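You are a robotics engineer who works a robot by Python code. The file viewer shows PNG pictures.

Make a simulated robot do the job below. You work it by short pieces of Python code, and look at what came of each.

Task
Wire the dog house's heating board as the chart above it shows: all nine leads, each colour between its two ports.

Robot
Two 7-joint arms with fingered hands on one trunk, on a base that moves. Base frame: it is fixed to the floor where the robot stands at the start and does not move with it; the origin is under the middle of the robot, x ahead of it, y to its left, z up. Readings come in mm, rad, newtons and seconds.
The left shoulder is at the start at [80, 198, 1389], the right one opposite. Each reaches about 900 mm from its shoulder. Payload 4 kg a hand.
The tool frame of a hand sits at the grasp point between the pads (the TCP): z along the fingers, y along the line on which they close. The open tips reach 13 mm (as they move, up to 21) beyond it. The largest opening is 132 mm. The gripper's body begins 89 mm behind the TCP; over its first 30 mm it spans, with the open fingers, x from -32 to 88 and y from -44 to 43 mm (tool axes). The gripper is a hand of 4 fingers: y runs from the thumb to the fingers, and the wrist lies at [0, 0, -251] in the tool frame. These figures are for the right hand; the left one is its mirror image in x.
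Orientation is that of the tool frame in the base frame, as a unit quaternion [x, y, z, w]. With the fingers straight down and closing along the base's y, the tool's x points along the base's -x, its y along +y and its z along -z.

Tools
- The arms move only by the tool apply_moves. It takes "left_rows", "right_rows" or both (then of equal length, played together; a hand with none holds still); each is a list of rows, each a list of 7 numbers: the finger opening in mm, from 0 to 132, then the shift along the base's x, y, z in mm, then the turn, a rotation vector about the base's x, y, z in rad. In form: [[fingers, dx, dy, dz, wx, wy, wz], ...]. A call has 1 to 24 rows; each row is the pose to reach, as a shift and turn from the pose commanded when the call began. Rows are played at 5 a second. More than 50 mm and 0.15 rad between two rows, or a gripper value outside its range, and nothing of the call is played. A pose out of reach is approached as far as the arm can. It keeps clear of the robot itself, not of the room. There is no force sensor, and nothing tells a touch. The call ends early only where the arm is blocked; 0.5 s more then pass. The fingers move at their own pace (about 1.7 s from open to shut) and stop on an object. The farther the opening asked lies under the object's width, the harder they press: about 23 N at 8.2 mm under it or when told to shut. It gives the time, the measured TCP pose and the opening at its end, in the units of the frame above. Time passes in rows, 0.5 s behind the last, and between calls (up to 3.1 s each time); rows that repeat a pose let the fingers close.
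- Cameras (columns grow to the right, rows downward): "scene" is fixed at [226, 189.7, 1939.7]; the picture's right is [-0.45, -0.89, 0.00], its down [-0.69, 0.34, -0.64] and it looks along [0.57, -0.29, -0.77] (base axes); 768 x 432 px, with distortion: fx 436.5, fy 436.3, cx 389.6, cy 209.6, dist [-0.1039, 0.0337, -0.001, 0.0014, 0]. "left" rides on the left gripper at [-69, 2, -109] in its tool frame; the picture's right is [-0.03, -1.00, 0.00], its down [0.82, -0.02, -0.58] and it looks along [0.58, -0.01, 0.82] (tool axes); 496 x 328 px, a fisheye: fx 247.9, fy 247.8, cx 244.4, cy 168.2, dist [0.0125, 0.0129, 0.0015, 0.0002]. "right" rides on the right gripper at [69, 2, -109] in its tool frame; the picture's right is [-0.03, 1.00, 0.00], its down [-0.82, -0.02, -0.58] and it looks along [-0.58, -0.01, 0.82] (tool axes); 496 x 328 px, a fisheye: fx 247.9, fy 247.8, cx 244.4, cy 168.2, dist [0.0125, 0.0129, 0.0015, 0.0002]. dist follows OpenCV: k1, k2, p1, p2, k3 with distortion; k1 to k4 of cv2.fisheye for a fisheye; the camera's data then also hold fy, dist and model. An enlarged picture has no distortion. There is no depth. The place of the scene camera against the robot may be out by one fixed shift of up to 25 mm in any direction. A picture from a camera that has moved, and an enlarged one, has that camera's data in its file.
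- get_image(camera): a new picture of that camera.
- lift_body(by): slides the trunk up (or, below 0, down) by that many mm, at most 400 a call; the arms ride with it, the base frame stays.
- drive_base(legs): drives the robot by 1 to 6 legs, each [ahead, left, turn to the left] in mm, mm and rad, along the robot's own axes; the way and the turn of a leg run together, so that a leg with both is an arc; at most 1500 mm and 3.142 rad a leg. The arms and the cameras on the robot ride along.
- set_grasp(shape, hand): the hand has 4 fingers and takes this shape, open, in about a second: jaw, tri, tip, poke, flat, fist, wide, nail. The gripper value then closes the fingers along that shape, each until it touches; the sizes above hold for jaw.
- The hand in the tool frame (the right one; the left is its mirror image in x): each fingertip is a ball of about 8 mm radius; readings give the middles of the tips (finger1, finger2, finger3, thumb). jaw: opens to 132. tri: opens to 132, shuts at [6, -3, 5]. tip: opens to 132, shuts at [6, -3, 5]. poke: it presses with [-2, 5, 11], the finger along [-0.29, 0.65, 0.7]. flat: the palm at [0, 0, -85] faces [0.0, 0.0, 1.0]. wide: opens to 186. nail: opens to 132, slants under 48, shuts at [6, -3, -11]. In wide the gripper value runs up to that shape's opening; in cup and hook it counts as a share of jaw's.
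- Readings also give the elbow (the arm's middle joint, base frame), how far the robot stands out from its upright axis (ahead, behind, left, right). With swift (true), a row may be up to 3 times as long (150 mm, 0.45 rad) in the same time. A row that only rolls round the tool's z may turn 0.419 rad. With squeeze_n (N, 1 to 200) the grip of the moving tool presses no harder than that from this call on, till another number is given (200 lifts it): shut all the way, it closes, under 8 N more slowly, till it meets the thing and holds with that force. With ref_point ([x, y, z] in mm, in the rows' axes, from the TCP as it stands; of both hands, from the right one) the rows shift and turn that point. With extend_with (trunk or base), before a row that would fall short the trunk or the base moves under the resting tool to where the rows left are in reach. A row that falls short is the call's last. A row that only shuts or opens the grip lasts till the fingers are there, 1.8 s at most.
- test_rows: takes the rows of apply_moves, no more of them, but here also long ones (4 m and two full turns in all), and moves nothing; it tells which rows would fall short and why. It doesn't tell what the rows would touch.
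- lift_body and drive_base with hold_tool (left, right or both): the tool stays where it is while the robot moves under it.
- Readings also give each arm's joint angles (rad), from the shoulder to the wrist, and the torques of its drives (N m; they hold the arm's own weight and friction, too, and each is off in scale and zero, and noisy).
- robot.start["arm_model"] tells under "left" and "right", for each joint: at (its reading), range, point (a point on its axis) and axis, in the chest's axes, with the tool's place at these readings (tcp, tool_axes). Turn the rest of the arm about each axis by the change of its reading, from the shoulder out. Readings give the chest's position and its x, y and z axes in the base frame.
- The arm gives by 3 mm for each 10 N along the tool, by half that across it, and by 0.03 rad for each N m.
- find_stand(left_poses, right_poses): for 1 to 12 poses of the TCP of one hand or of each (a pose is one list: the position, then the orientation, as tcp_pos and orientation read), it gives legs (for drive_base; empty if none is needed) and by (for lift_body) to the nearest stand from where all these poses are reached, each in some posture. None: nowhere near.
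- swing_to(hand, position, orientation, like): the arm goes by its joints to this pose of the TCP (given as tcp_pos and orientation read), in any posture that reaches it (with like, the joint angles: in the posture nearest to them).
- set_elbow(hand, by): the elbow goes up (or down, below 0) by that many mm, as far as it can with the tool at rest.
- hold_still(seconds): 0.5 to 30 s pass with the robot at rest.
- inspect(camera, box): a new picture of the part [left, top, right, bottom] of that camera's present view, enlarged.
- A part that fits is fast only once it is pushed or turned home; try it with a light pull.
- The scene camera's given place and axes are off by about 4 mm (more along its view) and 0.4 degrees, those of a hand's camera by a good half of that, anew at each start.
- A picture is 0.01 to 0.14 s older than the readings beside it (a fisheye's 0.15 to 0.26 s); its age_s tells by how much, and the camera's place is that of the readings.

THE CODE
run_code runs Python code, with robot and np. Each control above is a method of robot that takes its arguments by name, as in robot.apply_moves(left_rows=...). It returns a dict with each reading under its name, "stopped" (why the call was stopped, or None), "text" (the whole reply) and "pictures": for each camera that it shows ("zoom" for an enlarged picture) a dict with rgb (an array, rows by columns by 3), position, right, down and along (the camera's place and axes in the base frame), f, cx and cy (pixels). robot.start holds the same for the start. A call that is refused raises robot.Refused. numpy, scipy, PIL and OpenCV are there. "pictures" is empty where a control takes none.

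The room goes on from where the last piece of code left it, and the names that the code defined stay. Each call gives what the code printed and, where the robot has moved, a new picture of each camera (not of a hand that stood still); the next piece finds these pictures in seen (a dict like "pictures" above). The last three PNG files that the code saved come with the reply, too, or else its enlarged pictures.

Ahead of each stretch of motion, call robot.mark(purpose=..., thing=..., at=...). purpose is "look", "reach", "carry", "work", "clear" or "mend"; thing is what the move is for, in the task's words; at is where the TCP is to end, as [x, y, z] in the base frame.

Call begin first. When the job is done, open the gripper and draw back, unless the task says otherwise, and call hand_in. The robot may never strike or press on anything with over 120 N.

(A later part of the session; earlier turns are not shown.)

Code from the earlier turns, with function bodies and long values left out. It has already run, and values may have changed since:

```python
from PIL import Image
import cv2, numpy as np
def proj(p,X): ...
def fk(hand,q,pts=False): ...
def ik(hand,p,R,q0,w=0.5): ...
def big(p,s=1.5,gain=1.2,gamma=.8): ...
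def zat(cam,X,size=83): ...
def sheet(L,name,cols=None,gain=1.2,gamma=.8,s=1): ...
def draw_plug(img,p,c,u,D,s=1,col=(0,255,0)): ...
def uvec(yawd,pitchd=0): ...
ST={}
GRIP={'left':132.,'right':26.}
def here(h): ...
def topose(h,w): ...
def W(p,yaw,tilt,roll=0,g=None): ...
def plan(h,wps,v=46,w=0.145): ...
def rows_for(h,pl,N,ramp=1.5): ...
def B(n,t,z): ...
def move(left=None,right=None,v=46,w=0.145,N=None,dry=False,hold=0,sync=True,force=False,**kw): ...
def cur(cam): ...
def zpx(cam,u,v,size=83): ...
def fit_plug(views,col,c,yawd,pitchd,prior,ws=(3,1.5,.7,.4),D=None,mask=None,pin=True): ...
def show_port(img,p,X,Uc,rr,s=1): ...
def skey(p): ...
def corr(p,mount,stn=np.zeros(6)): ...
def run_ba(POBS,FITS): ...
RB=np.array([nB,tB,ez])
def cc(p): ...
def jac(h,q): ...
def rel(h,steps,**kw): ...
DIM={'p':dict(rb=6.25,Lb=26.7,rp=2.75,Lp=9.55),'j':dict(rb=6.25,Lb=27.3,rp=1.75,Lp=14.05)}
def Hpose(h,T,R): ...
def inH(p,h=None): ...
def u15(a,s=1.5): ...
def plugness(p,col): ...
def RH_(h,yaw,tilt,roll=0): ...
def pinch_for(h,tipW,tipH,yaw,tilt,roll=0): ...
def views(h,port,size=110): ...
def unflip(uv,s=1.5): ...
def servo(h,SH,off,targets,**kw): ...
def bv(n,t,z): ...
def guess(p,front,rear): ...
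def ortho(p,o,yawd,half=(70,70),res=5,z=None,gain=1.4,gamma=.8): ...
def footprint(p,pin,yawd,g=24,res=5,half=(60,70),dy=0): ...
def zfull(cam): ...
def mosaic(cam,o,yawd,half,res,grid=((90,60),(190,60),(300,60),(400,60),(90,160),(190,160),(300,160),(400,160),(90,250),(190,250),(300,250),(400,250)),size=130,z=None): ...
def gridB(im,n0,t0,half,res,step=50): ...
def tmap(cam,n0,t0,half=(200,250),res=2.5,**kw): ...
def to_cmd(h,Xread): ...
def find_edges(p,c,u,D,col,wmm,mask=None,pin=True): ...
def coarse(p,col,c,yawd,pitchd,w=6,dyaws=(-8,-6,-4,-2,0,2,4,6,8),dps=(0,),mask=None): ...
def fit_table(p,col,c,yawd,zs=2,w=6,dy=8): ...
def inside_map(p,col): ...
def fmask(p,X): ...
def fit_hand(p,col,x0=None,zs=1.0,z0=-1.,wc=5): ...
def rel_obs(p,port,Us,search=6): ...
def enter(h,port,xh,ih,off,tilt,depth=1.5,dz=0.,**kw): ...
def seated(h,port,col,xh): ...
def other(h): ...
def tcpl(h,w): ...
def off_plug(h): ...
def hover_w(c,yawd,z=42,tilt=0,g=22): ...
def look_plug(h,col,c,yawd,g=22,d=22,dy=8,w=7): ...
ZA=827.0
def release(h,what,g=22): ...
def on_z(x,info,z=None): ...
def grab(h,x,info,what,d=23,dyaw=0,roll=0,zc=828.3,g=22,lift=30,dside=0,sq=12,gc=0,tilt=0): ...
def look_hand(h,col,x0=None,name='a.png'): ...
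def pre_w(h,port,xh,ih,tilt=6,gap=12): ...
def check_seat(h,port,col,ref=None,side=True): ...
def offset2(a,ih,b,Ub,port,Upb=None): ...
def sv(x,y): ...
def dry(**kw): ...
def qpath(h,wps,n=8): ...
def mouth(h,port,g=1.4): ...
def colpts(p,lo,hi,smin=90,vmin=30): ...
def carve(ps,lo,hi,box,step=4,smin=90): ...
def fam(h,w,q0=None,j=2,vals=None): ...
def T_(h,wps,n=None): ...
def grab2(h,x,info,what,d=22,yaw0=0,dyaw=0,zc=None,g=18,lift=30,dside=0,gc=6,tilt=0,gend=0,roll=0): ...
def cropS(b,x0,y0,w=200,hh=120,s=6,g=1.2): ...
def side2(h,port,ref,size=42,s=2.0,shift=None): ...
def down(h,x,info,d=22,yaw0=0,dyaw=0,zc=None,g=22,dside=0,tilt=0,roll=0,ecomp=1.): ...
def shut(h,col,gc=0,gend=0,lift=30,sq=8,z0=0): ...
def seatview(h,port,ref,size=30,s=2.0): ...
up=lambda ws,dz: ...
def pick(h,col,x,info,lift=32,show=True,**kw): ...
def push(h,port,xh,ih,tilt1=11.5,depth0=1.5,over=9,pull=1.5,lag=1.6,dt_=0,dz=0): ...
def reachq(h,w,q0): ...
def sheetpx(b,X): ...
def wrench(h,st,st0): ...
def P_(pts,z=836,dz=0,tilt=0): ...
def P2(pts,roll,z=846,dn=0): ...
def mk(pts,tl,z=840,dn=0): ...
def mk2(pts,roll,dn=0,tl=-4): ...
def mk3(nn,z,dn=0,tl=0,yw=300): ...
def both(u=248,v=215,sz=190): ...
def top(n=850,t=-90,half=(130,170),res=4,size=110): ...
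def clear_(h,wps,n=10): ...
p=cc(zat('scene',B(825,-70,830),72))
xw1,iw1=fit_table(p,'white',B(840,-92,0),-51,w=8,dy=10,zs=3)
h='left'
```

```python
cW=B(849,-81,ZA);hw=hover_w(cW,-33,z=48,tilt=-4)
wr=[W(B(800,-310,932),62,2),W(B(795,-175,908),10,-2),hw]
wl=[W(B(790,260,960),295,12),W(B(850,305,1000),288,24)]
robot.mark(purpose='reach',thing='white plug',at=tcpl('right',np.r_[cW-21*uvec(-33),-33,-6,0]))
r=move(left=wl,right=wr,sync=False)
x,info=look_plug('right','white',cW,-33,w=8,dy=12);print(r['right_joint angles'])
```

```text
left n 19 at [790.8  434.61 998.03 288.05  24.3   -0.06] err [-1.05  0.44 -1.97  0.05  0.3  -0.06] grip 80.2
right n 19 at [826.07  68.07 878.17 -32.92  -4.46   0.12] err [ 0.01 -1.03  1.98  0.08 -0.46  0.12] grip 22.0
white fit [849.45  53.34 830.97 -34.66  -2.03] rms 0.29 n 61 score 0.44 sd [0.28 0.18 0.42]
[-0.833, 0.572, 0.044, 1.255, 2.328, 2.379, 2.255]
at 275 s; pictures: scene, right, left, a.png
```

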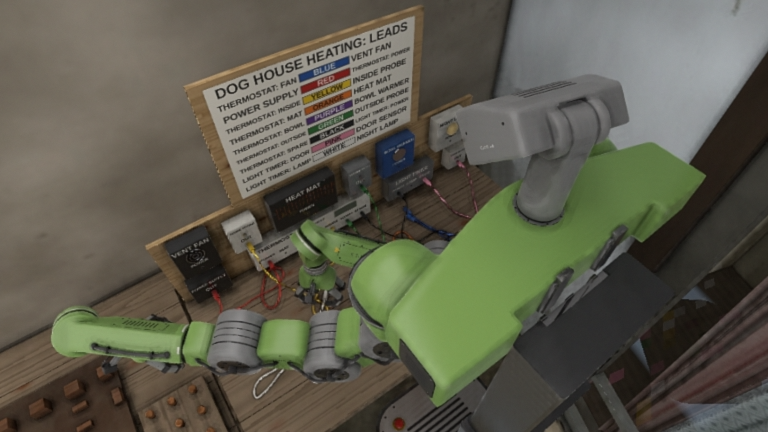

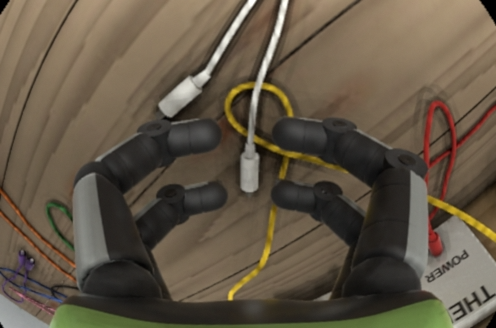

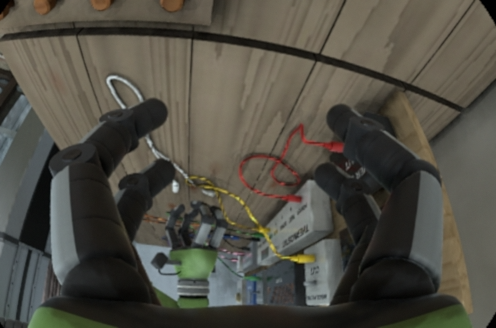

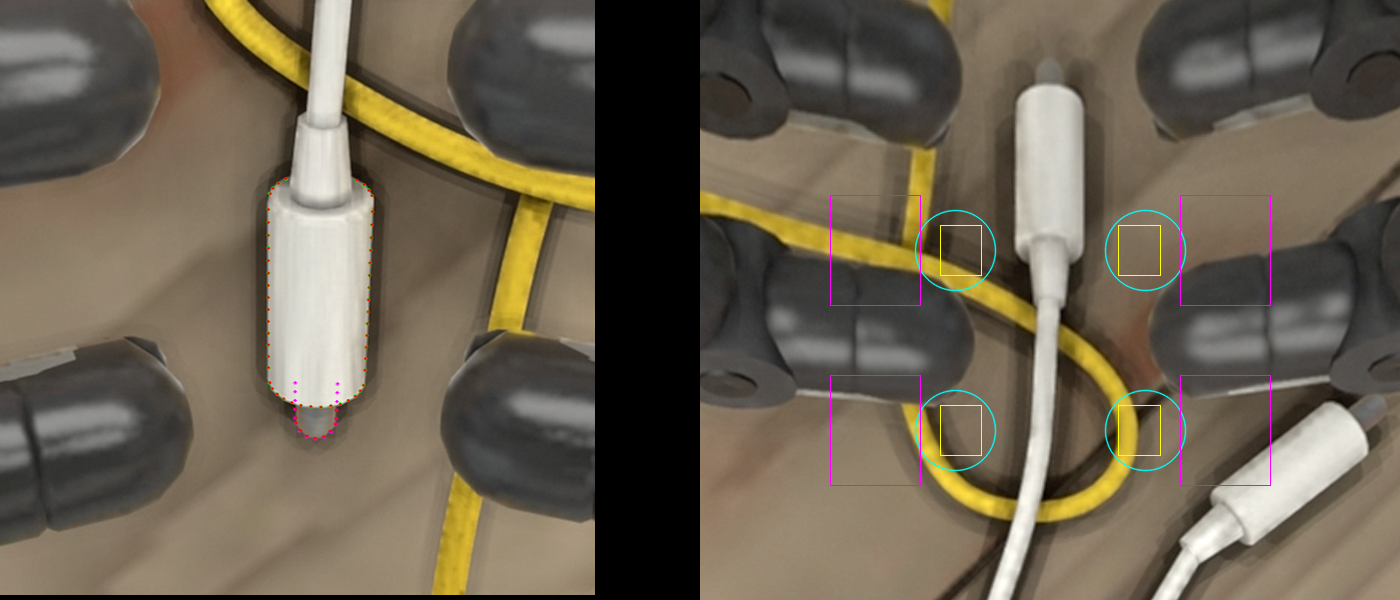

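```python
cur('left');zl=cc(zat('left',x[:3]-15*uvec(x[3]),42));zr=info['q']
cur('scene');zs_=cc(zat('scene',x[:3]-15*uvec(x[3]),50))
def mark3(p,s,pts):
    im=big(p,s,1.3)
    for X,c in pts: cv2.circle(im,tuple(np.round((proj(p,X)+.5)*s-.5).astype(int)),3,c,-1)
    return im
u=uvec(x[3]);l=uvec(x[3]+90);c=on_z(x,info)
im=big(zl,2,1.3)
for z,col in((826.3,(0,255,255)),(831,(255,0,255))): draw_plug(im,zl,on_z(x,info,z),u,DIM['p'],2,col)
sheet([im[::-1,::-1],big(zs_,2,1.3)],'a.png')
x2,i2=fit_plug([zr],'white',x[:3],x[3],-3,lambda y:np.r_[(y[2]-828)/4,y[4]/15],ws=(.8,.5,.4));print(x2,i2['sd'],i2['rms'])
```

```text
[849.09  53.58 831.43 -34.63  -3.14] [0.3  0.2  0.44 0.17 0.83] 0.2505606211358942
at 275 s; pictures: none, as the robot has not moved
```

```python
import inspect as _i
print(here('right'), here('left'))
from PIL import Image
a=robot.get_image(camera='scene')['pictures']['scene']
Image.fromarray(a['rgb']).resize((1536,864),Image.LANCZOS).save('s.png')
r=robot.get_image(camera='right')['pictures']['right']
Image.fromarray(r['rgb']).resize((1488,984),Image.LANCZOS).save('r.png')
l=robot.get_image(camera='left')['pictures']['left']
Image.fromarray(l['rgb'][::-1,::-1]).resize((1488,984),Image.LANCZOS).save('l.png')
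```

```text
[826.07  68.07 878.17 -32.92  -4.46   0.12] [790.8  434.61 998.03 288.05  24.3   -0.06]
at 275 s; pictures: s.png, r.png, l.png
```

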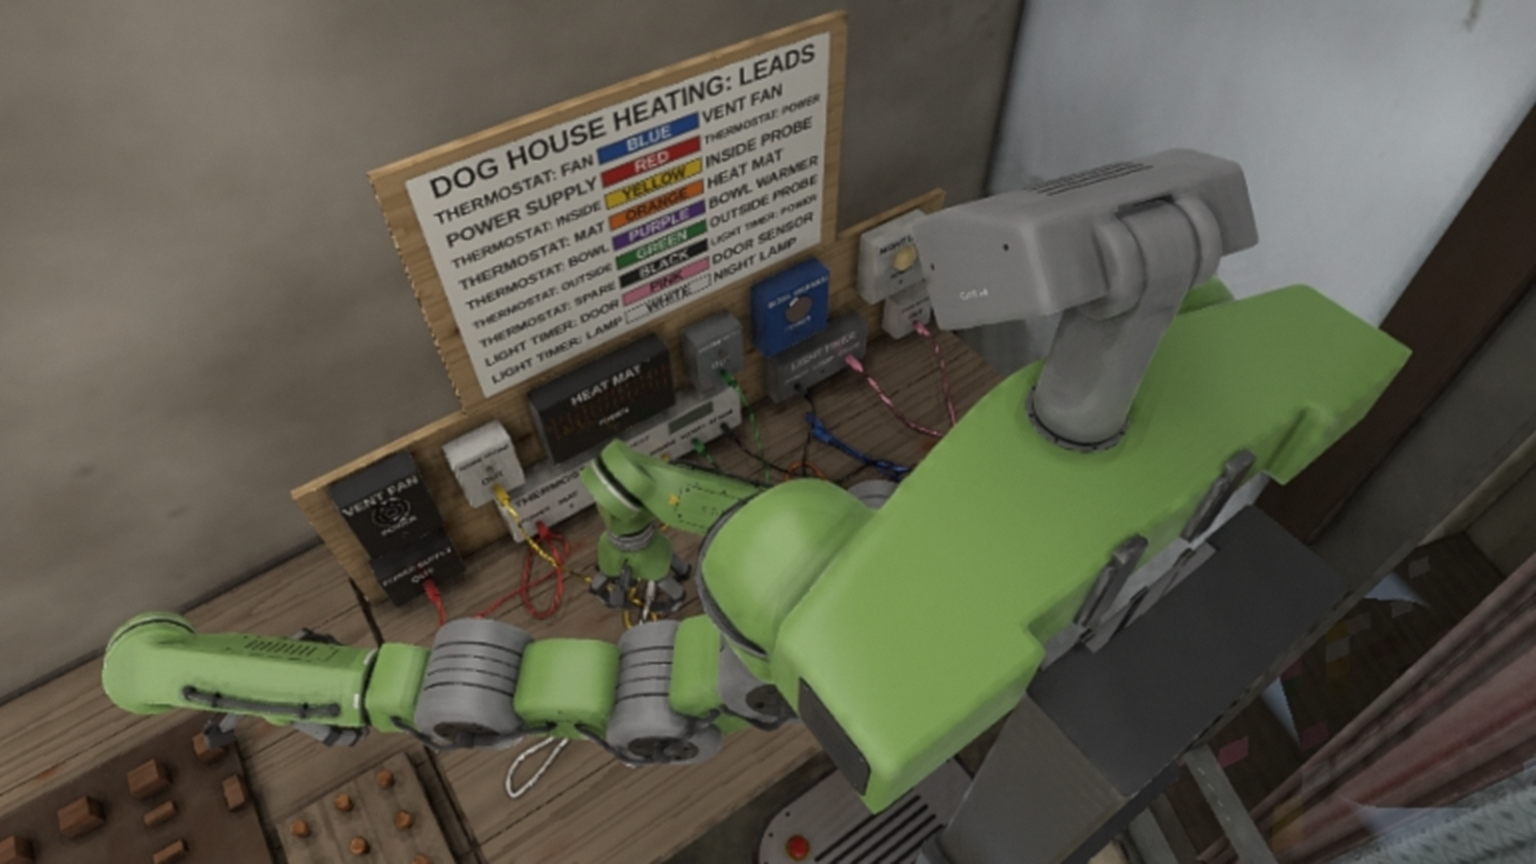

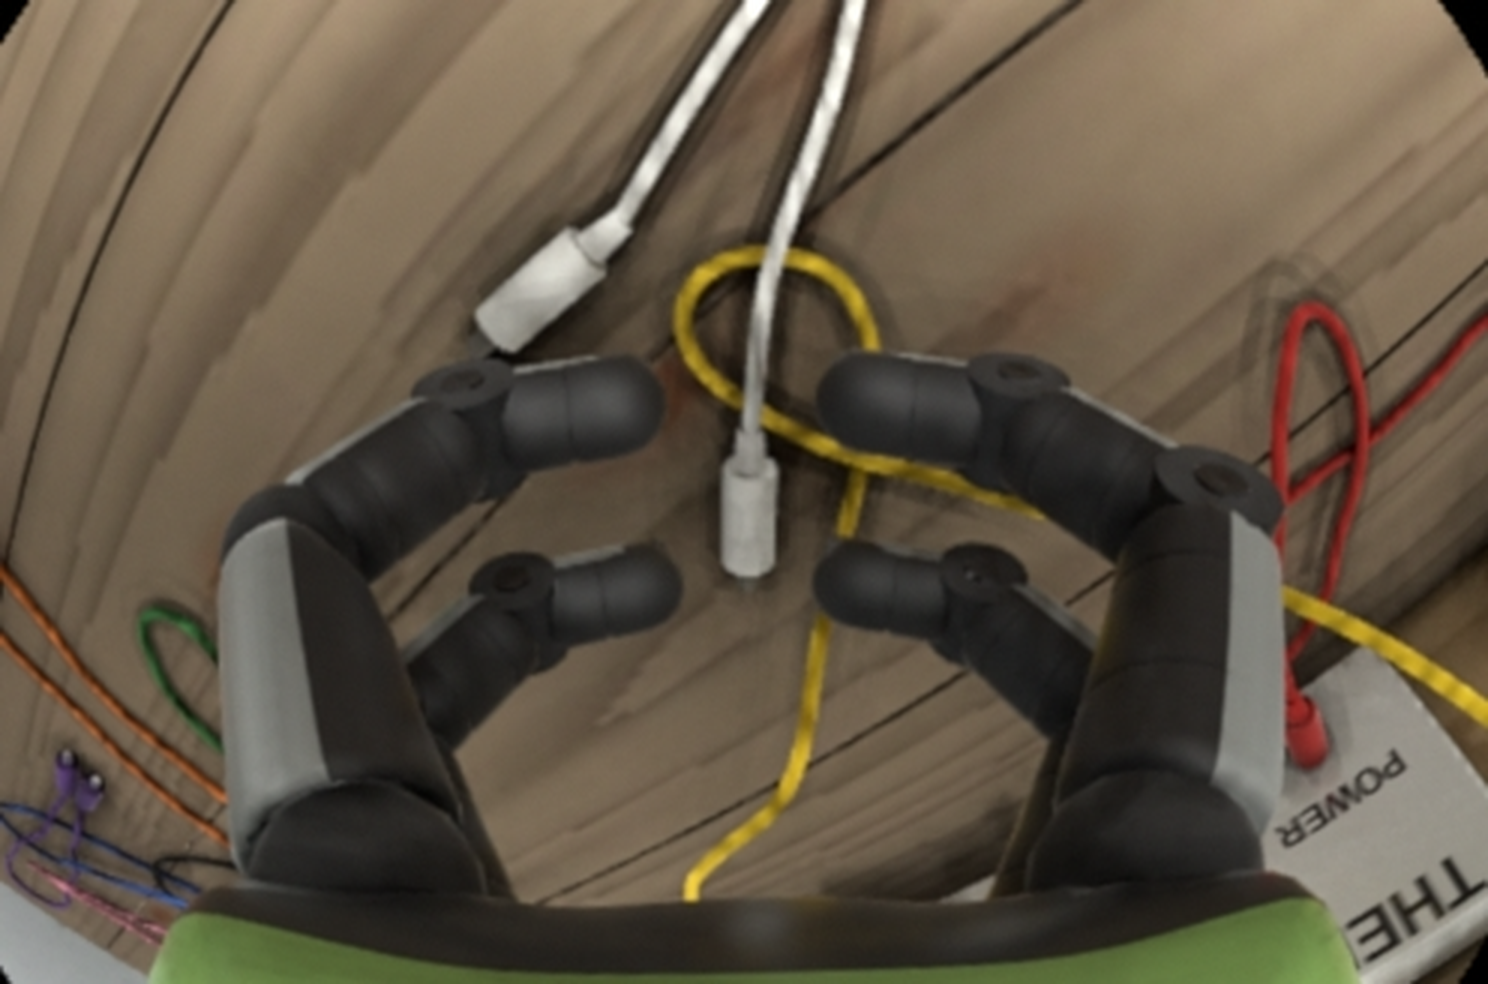

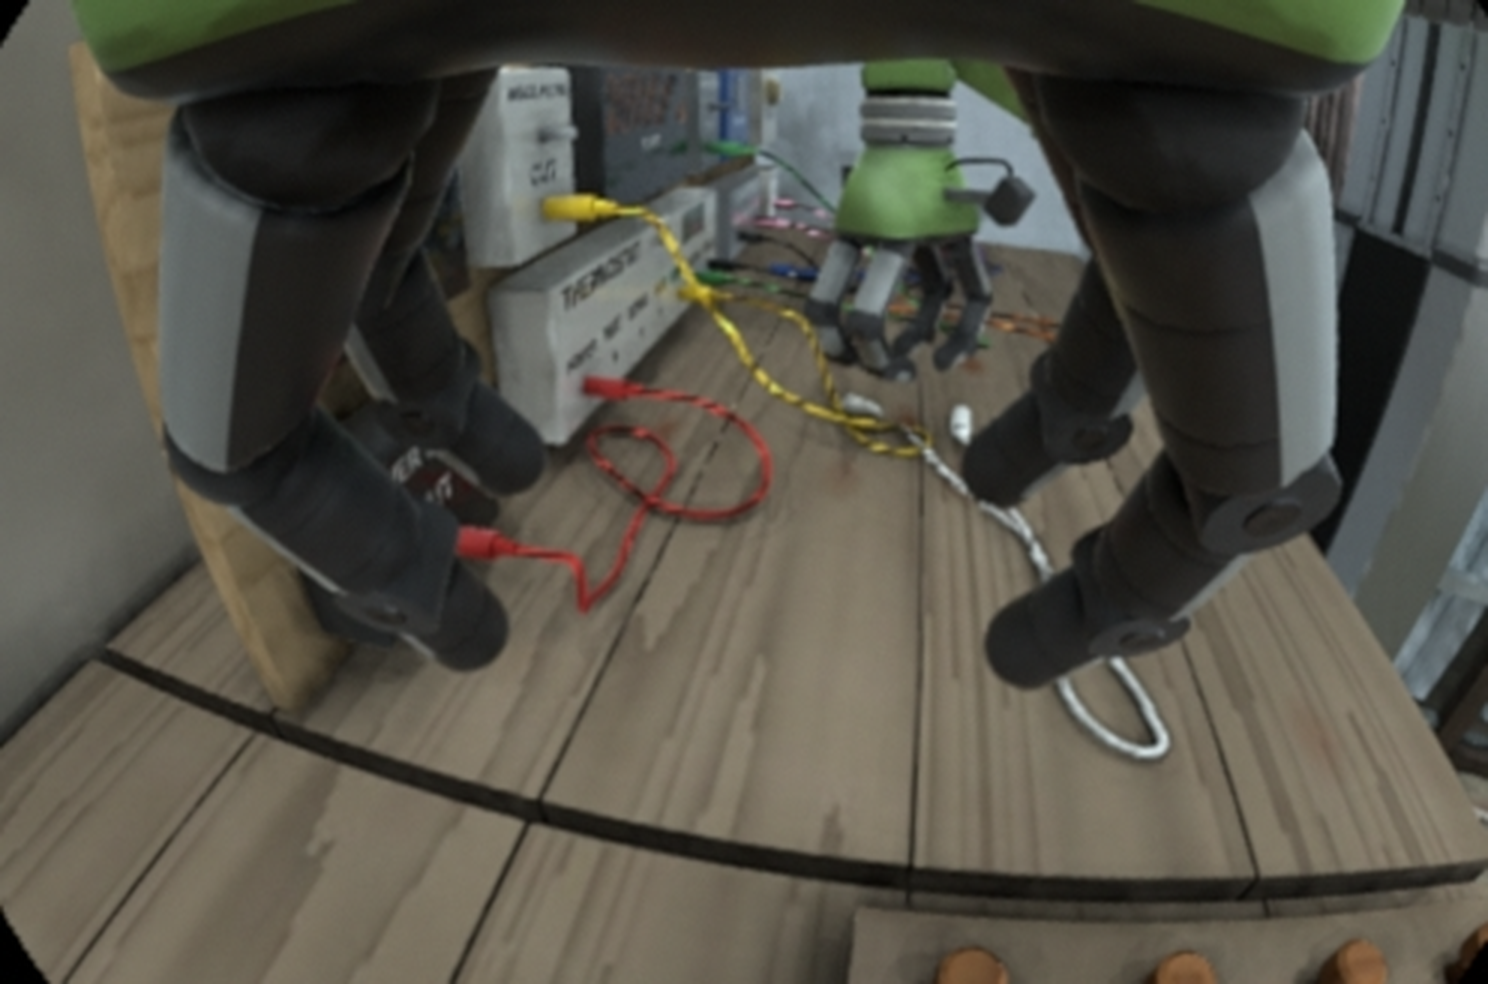

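```python
import dis
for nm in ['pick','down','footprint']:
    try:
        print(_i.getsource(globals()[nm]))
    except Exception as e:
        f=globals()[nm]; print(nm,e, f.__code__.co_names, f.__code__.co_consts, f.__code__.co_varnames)
print(x, {k:(v if not hasattr(v,'shape') or np.size(v)<10 else v.shape) for k,v in info.items() if k not in('q','eds')})
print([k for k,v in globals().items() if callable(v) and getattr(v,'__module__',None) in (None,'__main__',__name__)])
```

```text
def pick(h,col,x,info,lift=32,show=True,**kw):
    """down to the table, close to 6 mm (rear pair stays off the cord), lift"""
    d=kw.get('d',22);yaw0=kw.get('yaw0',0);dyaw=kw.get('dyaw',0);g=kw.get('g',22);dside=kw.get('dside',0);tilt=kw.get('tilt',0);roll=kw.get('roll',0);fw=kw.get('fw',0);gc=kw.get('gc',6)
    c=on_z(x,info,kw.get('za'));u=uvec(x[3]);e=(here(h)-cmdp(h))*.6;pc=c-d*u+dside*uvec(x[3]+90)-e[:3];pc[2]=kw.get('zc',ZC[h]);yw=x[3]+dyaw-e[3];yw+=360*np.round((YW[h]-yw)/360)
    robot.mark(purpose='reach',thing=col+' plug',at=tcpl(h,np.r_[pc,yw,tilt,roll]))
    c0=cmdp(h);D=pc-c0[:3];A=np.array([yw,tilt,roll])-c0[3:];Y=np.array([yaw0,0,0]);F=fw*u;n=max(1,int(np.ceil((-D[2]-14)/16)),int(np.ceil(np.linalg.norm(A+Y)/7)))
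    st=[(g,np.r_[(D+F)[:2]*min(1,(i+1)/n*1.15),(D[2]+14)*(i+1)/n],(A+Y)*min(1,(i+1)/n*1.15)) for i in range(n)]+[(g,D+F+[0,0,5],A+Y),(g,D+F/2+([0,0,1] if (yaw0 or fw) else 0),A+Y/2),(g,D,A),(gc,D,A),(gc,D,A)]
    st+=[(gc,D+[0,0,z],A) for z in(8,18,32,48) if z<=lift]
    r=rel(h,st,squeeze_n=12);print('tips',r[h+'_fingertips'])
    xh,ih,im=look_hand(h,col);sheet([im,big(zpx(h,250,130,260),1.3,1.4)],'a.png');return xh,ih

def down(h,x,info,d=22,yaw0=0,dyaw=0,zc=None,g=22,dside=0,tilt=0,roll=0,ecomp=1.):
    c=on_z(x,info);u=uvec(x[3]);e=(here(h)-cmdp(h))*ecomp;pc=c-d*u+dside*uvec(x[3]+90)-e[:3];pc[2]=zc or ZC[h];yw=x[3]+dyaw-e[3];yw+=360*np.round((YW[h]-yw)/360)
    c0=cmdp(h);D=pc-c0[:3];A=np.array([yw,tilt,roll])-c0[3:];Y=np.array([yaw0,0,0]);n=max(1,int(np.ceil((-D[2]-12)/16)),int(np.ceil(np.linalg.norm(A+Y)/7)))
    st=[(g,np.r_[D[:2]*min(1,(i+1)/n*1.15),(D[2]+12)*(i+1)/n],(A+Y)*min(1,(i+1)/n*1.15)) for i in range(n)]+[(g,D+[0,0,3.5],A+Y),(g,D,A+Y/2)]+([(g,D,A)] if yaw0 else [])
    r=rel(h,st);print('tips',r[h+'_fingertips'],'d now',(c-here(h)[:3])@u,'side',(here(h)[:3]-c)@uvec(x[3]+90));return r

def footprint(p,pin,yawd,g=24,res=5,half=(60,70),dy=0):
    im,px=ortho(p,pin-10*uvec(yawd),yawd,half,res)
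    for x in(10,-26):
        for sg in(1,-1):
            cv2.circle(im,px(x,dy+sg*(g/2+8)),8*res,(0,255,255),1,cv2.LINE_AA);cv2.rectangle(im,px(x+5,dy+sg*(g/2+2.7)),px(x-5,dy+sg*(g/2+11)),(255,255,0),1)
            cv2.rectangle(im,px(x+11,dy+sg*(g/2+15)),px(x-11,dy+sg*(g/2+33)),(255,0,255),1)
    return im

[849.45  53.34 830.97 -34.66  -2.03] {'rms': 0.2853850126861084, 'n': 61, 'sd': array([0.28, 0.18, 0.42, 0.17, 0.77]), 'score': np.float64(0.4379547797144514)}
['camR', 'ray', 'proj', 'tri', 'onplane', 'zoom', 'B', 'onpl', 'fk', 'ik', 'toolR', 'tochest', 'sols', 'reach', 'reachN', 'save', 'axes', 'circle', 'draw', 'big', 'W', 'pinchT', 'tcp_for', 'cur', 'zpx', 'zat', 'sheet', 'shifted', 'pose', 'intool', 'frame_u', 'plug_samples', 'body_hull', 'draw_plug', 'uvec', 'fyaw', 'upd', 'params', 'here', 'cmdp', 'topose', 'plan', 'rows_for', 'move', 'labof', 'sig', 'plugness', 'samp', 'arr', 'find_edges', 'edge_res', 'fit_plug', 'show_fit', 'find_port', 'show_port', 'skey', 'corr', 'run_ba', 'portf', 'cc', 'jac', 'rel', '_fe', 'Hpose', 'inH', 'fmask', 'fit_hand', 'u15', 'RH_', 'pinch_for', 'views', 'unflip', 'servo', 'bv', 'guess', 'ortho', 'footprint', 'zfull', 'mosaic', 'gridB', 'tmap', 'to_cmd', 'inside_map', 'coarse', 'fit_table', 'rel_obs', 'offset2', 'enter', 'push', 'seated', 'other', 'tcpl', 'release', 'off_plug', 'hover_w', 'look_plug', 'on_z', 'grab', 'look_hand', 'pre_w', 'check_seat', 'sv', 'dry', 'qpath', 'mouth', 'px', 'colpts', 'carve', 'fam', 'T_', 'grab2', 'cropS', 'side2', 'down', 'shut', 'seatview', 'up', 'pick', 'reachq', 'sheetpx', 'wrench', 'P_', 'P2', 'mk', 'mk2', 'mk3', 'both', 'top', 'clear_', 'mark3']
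at 275 s; pictures: none, as the robot has not moved
```

```python
p=robot.get_image(camera='right')['pictures']['right']
c=on_z(x,info,829);print(c)
im=footprint(p,c-22*uvec(x[3]),x[3],g=20,res=6,half=(70,80))
Image.fromarray(im).save('a.png')
```

```text
[850.62  52.6  829.  ]
at 275 s; pictures: a.png
```

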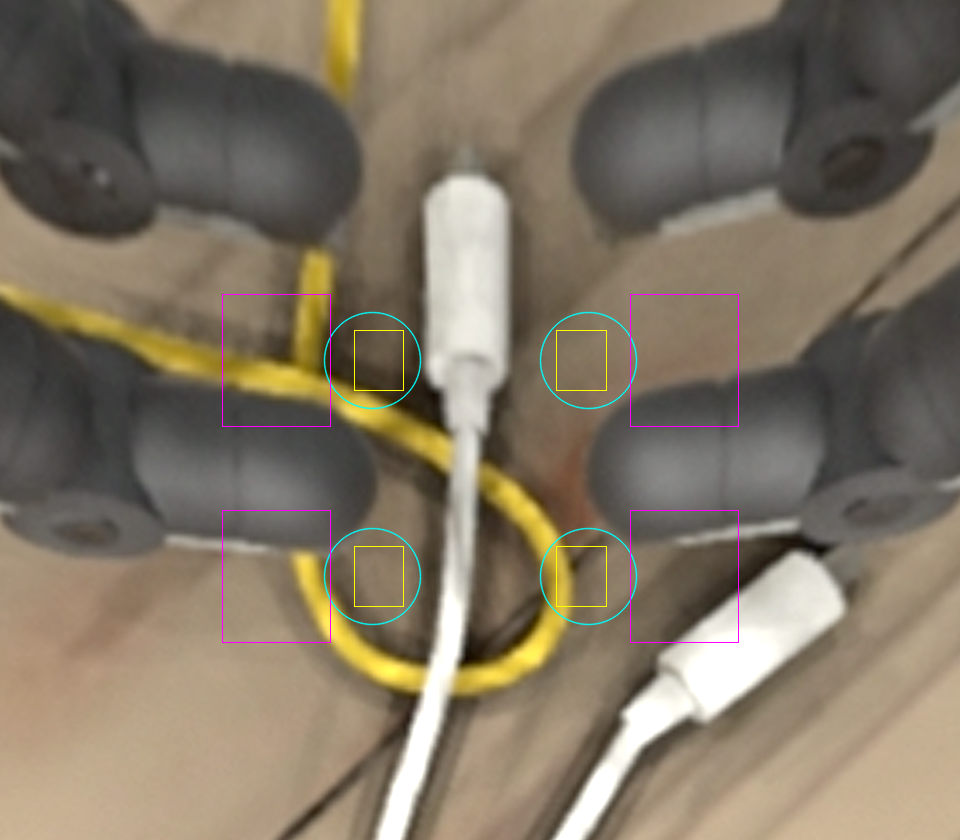

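```python
for ro in (5,-5):
    Rh=RH_('right',-34,-7,ro);print(ro,Rh.round(2))
print(ST['right_fingertips'])
```

```text
5 [[ 0.83  0.56  0.05]
 [-0.55  0.83 -0.14]
 [-0.12  0.09  0.99]]
-5 [[ 0.82  0.56  0.15]
 [-0.56  0.83  0.  ]
 [-0.12 -0.09  0.99]]
[[18.3, 18.9, -11.6], [-17.5, 19.6, -10.9], [-18.6, -19.3, -11.0], [19.6, -18.7, -11.6]]
at 275 s; pictures: none, as the robot has not moved
```

```python
xh,ih=pick('right','white',x,info,d=20.5,g=20,fw=4,dside=-0.5,tilt=-7,roll=5,zc=827.0,za=829.5,lift=18)
print(xh)
l=robot.get_image(camera='left')['pictures']['left']
b=zat('left',here('right')[:3],40)
Image.fromarray(big(b,1.5,1.2)[::-1,::-1]).save('b.png')
```

```text
right at [831.97  64.81 846.13 -34.85  -7.18   4.85] err [-1.21  0.15  1.13 -0.14 -0.18 -0.15] grip 6.5 tq [0.47, 18.74, 13.1, 7.68, 0.18, -0.06, 0.01]
tips [[18.1, 11.6, -9.8], [-18.3, 12.0, -10.1], [-18.2, -13.0, -10.7], [18.7, -11.1, -12.1]]
white in hand [19.01  0.51  0.7  -0.08  4.79] sd [0.47 0.05 0.35 0.26 1.05] rms 0.25 n 36 b [ 0.    0.54 -0.89] S [25.79  0.5   1.27]
[19.01  0.51  0.7  -0.08  4.79]
at 278 s; pictures: scene, right, a.png, b.png
```

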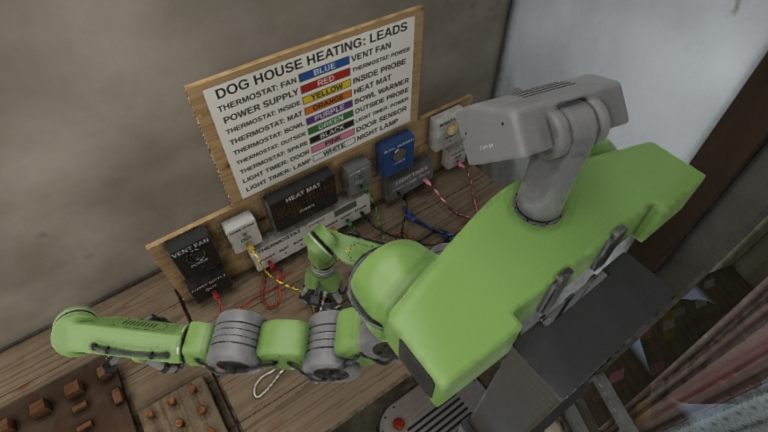

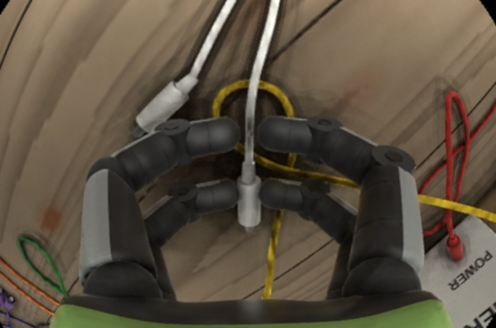

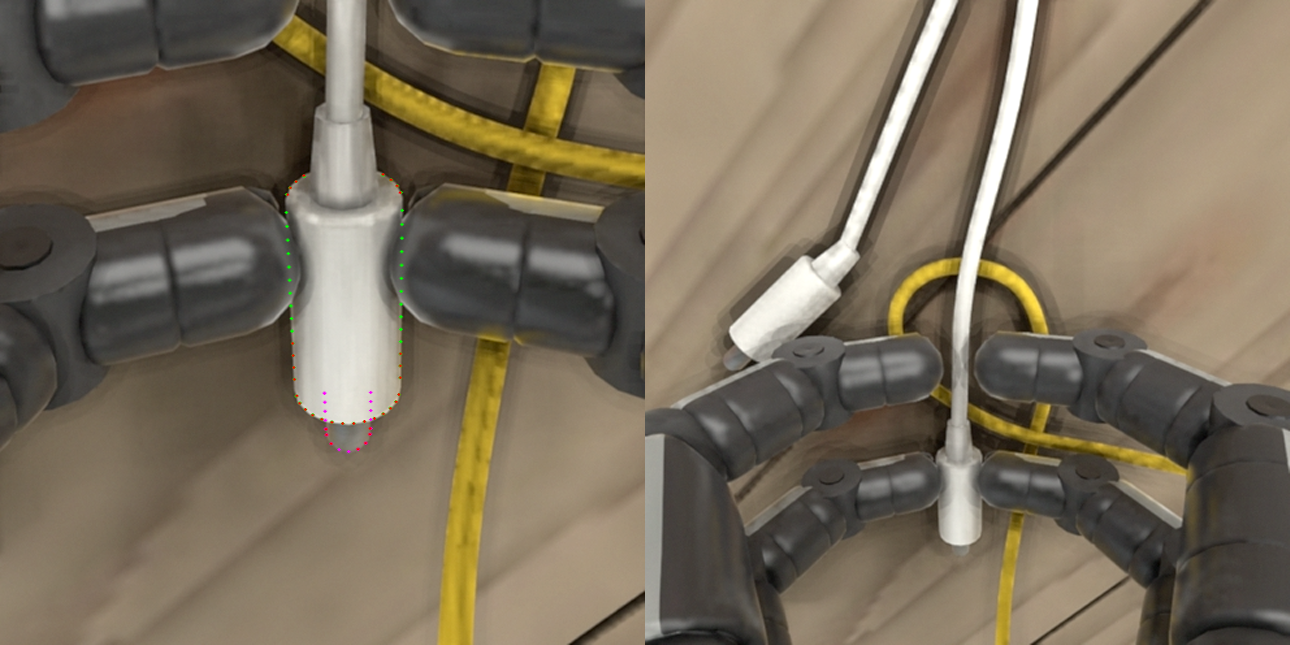

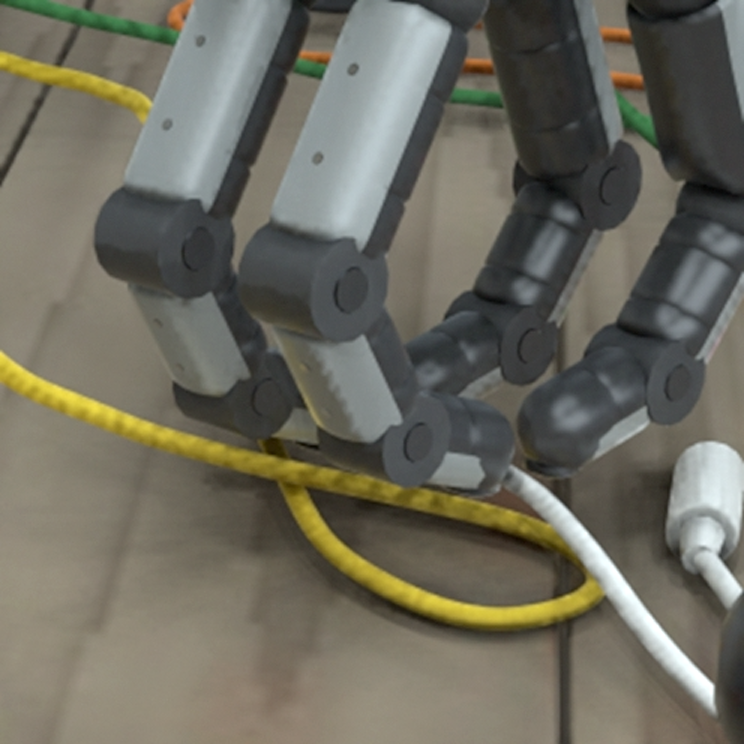

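```python
cur('left');cur('right');cur('scene')
im=tmap('left',760,20,half=(150,250),res=2.5)
im2=tmap('right',760,20,half=(150,250),res=2.5)
Image.fromarray(np.vstack([im,im2])).save('a.png')
top(800,-450,half=(230,330),res=2.5,size=200)
print(RB@here('right')[:3])
```

```text
[831.86 -66.09 846.13]
at 278 s; pictures: a.png, b.png
```

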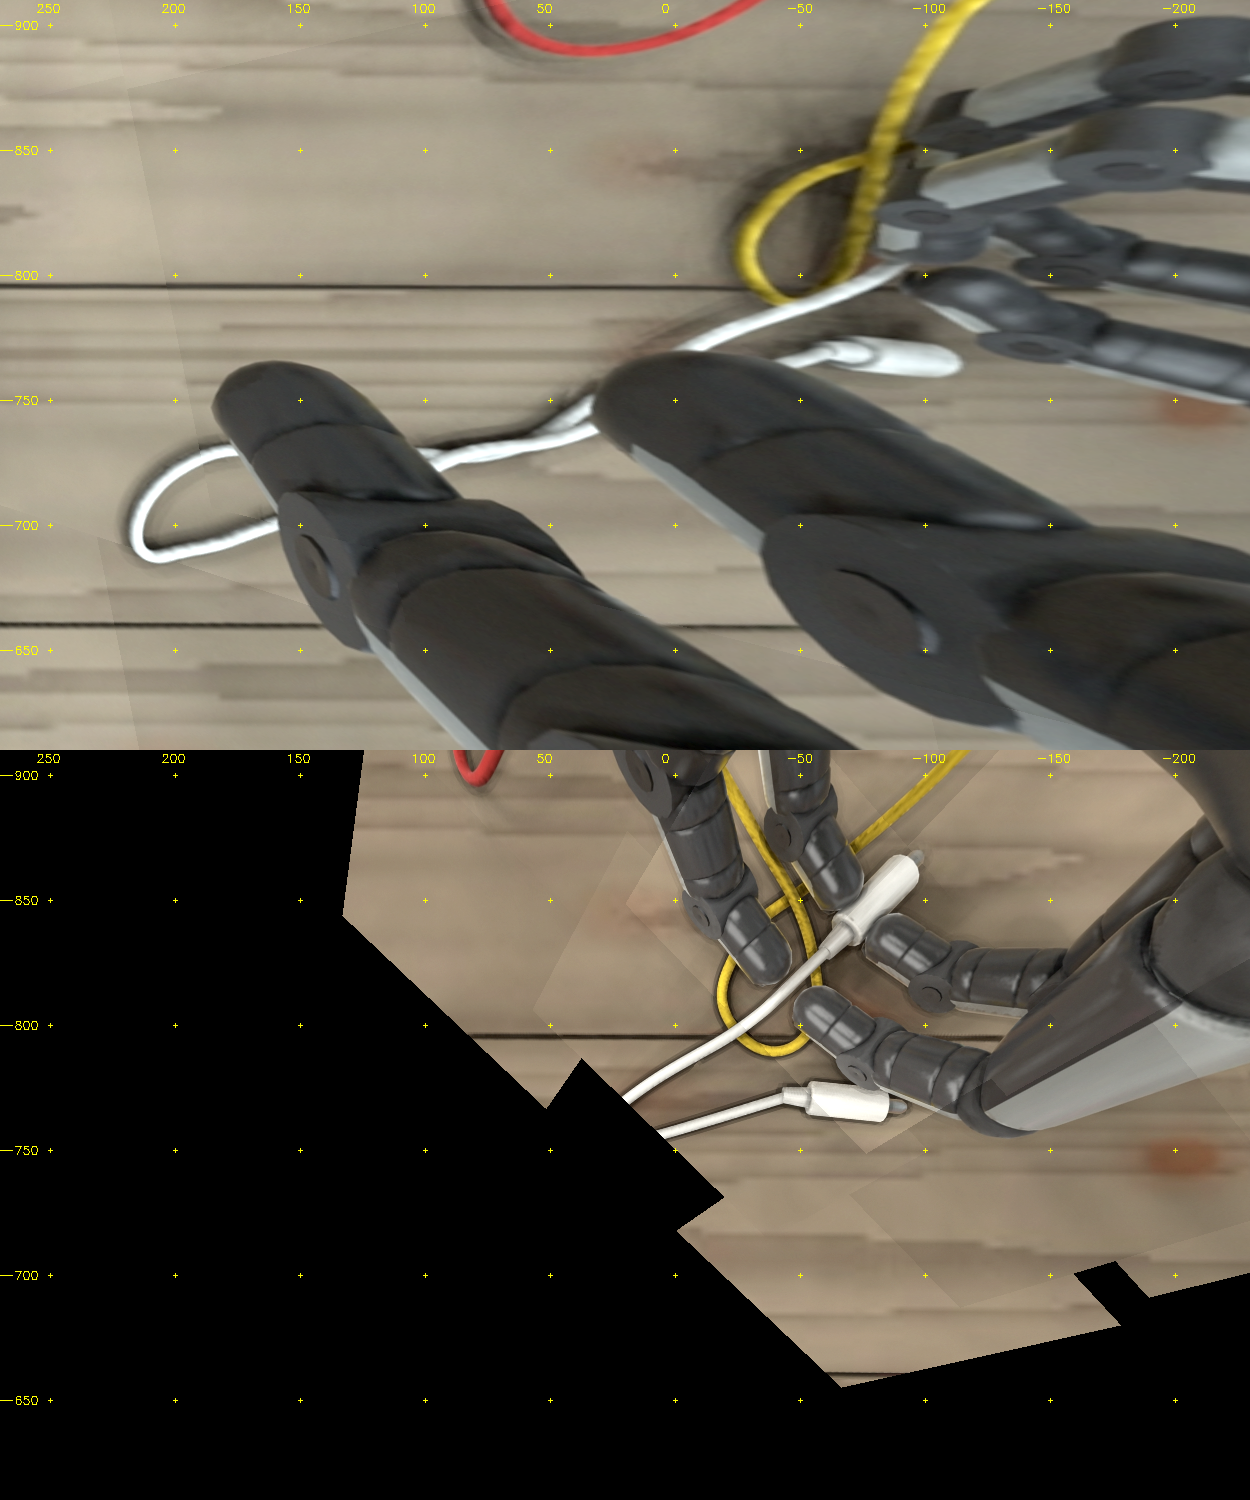

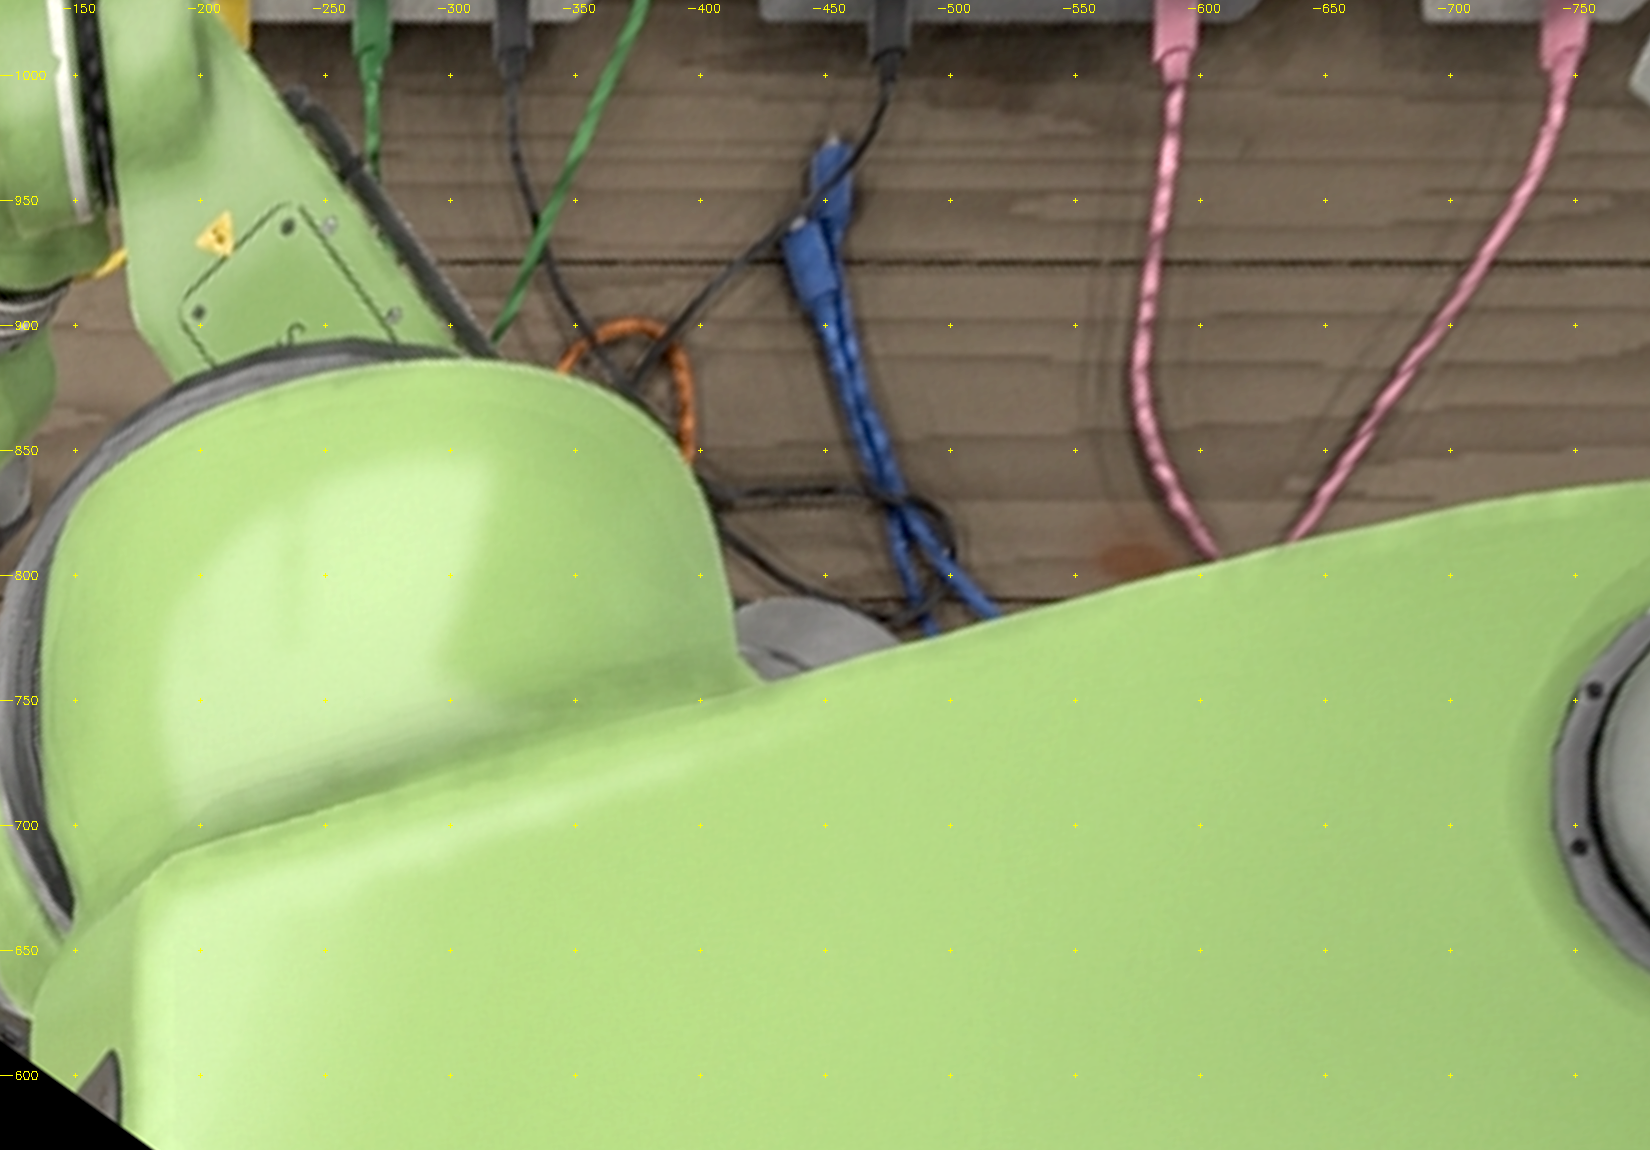

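```python
h='right';port='L_lamp'
pw=pre_w(h,port,xh,ih,tilt=4.5);print(pw,RB@pw[:3])
wp1=[W(B(818,-85,885),-35,-3,2),W(B(803,-230,925),-35,0),W(B(815,-480,925),-32,0),W(B(835,-695,915),-20,2)]
wp2=[W(B(900,-600,905),0,3),W(B(945,-520,885),8,4.5),(pw,None)]
print(T_(h,wp1+wp2));print(T_(h,up(wp1+wp2,25)));clear_(h,wp1+wp2,16)
pl=plan(h,wp1+wp2);print(pl[2][-1]);print(GRIP)
```

```text
[1040.42 -353.51  862.58    9.08    4.5     0.  ] [ 972.34 -511.86  862.58]
every row is in reach
every row is in reach
[(520, np.float64(0.4), np.float64(2.52), 0), (477, np.float64(0.15), np.float64(2.76), 0), (437, np.float64(-0.1), np.float64(2.84), 0), (403, np.float64(-0.3), np.float64(2.84), 0), (380, np.float64(-0.43), np.float64(2.82), 0), (366, np.float64(-0.52), np.float64(2.79), 0), (363, np.float64(-0.55), np.float64(2.75), 0), (367, np.float64(-0.55), np.float64(2.71), 0), (378, np.float64(-0.52), np.float64(2.66), 0), (396, np.float64(-0.45), np.float64(2.6), 0), (423, np.float64(-0.33), np.float64(2.52), 0), (452, np.float64(-0.19), np.float64(2.43), 0), (456, np.float64(-0.18), np.float64(2.4), 0), (464, np.float64(-0.14), np.float64(2.35), 0), (474, np.float64(-0.1), np.float64(2.28), 0), (518, np.float64(0.08), np.float64(2.11), 0)] shoulder [ 472. -443. 1322.]
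20.121583293994345
{'left': np.float64(80.0), 'right': 6.0}
at 278 s; pictures: scene
```

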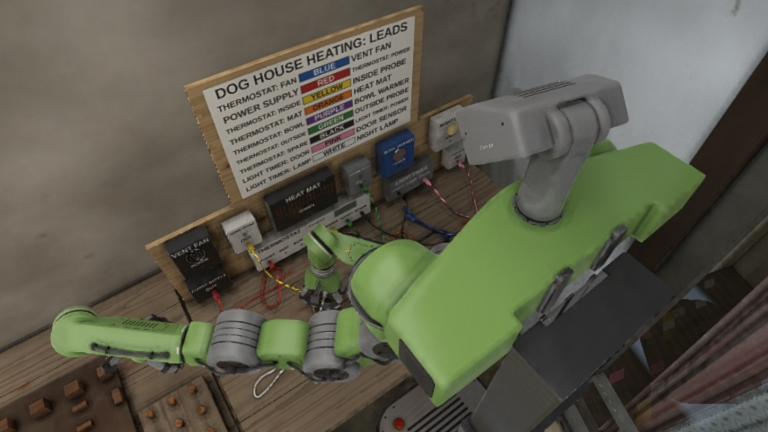

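```python
wp1=[W(B(820,-85,885),-35,-3,2),W(B(810,-230,922),-35,0),W(B(828,-480,922),-32,0),W(B(845,-690,912),-20,2)]
robot.mark(purpose='carry',thing='white plug to LIGHT TIMER: LAMP',at=tcpl(h,pw))
r=move(right=wp1,v=44,sync=False);print(r['stopped'],r['right_fingertips'])
cur('left');Image.fromarray(tmap('left',800,-200,half=(170,330),res=2.5)).save('b.png')
top(800,-150,half=(200,300),res=2.5,size=200);Image.open('b.png').save('c.png')
b=zat('left',B(790,-200,830),130);Image.fromarray(big(b,2,1.2)[::-1,::-1]).save('b.png')
xh,ih,im=look_hand(h,'white',xh);sheet([im,big(zpx(h,250,130,260),1.3,1.4)],'a.png')
```

```text
right n 17 at [ 940.78 -551.54  913.4   -20.28    1.62    0.06] err [-1.72 -2.17  1.4  -0.28 -0.38  0.06] grip 6.5
None [[17.8, 10.7, -11.2], [-17.2, 11.5, -10.2], [-18.1, -11.2, -11.3], [18.7, -11.1, -12.1]]
white in hand [19.97  0.75  1.35 -0.14  7.07] sd [0.46 0.05 0.37 0.28 1.02] rms 0.23 n 35 b [ 0.    0.8  -1.13] S [26.72  0.73  2.18]
at 282 s; pictures: scene, right, c.png, b.png, a.png
```

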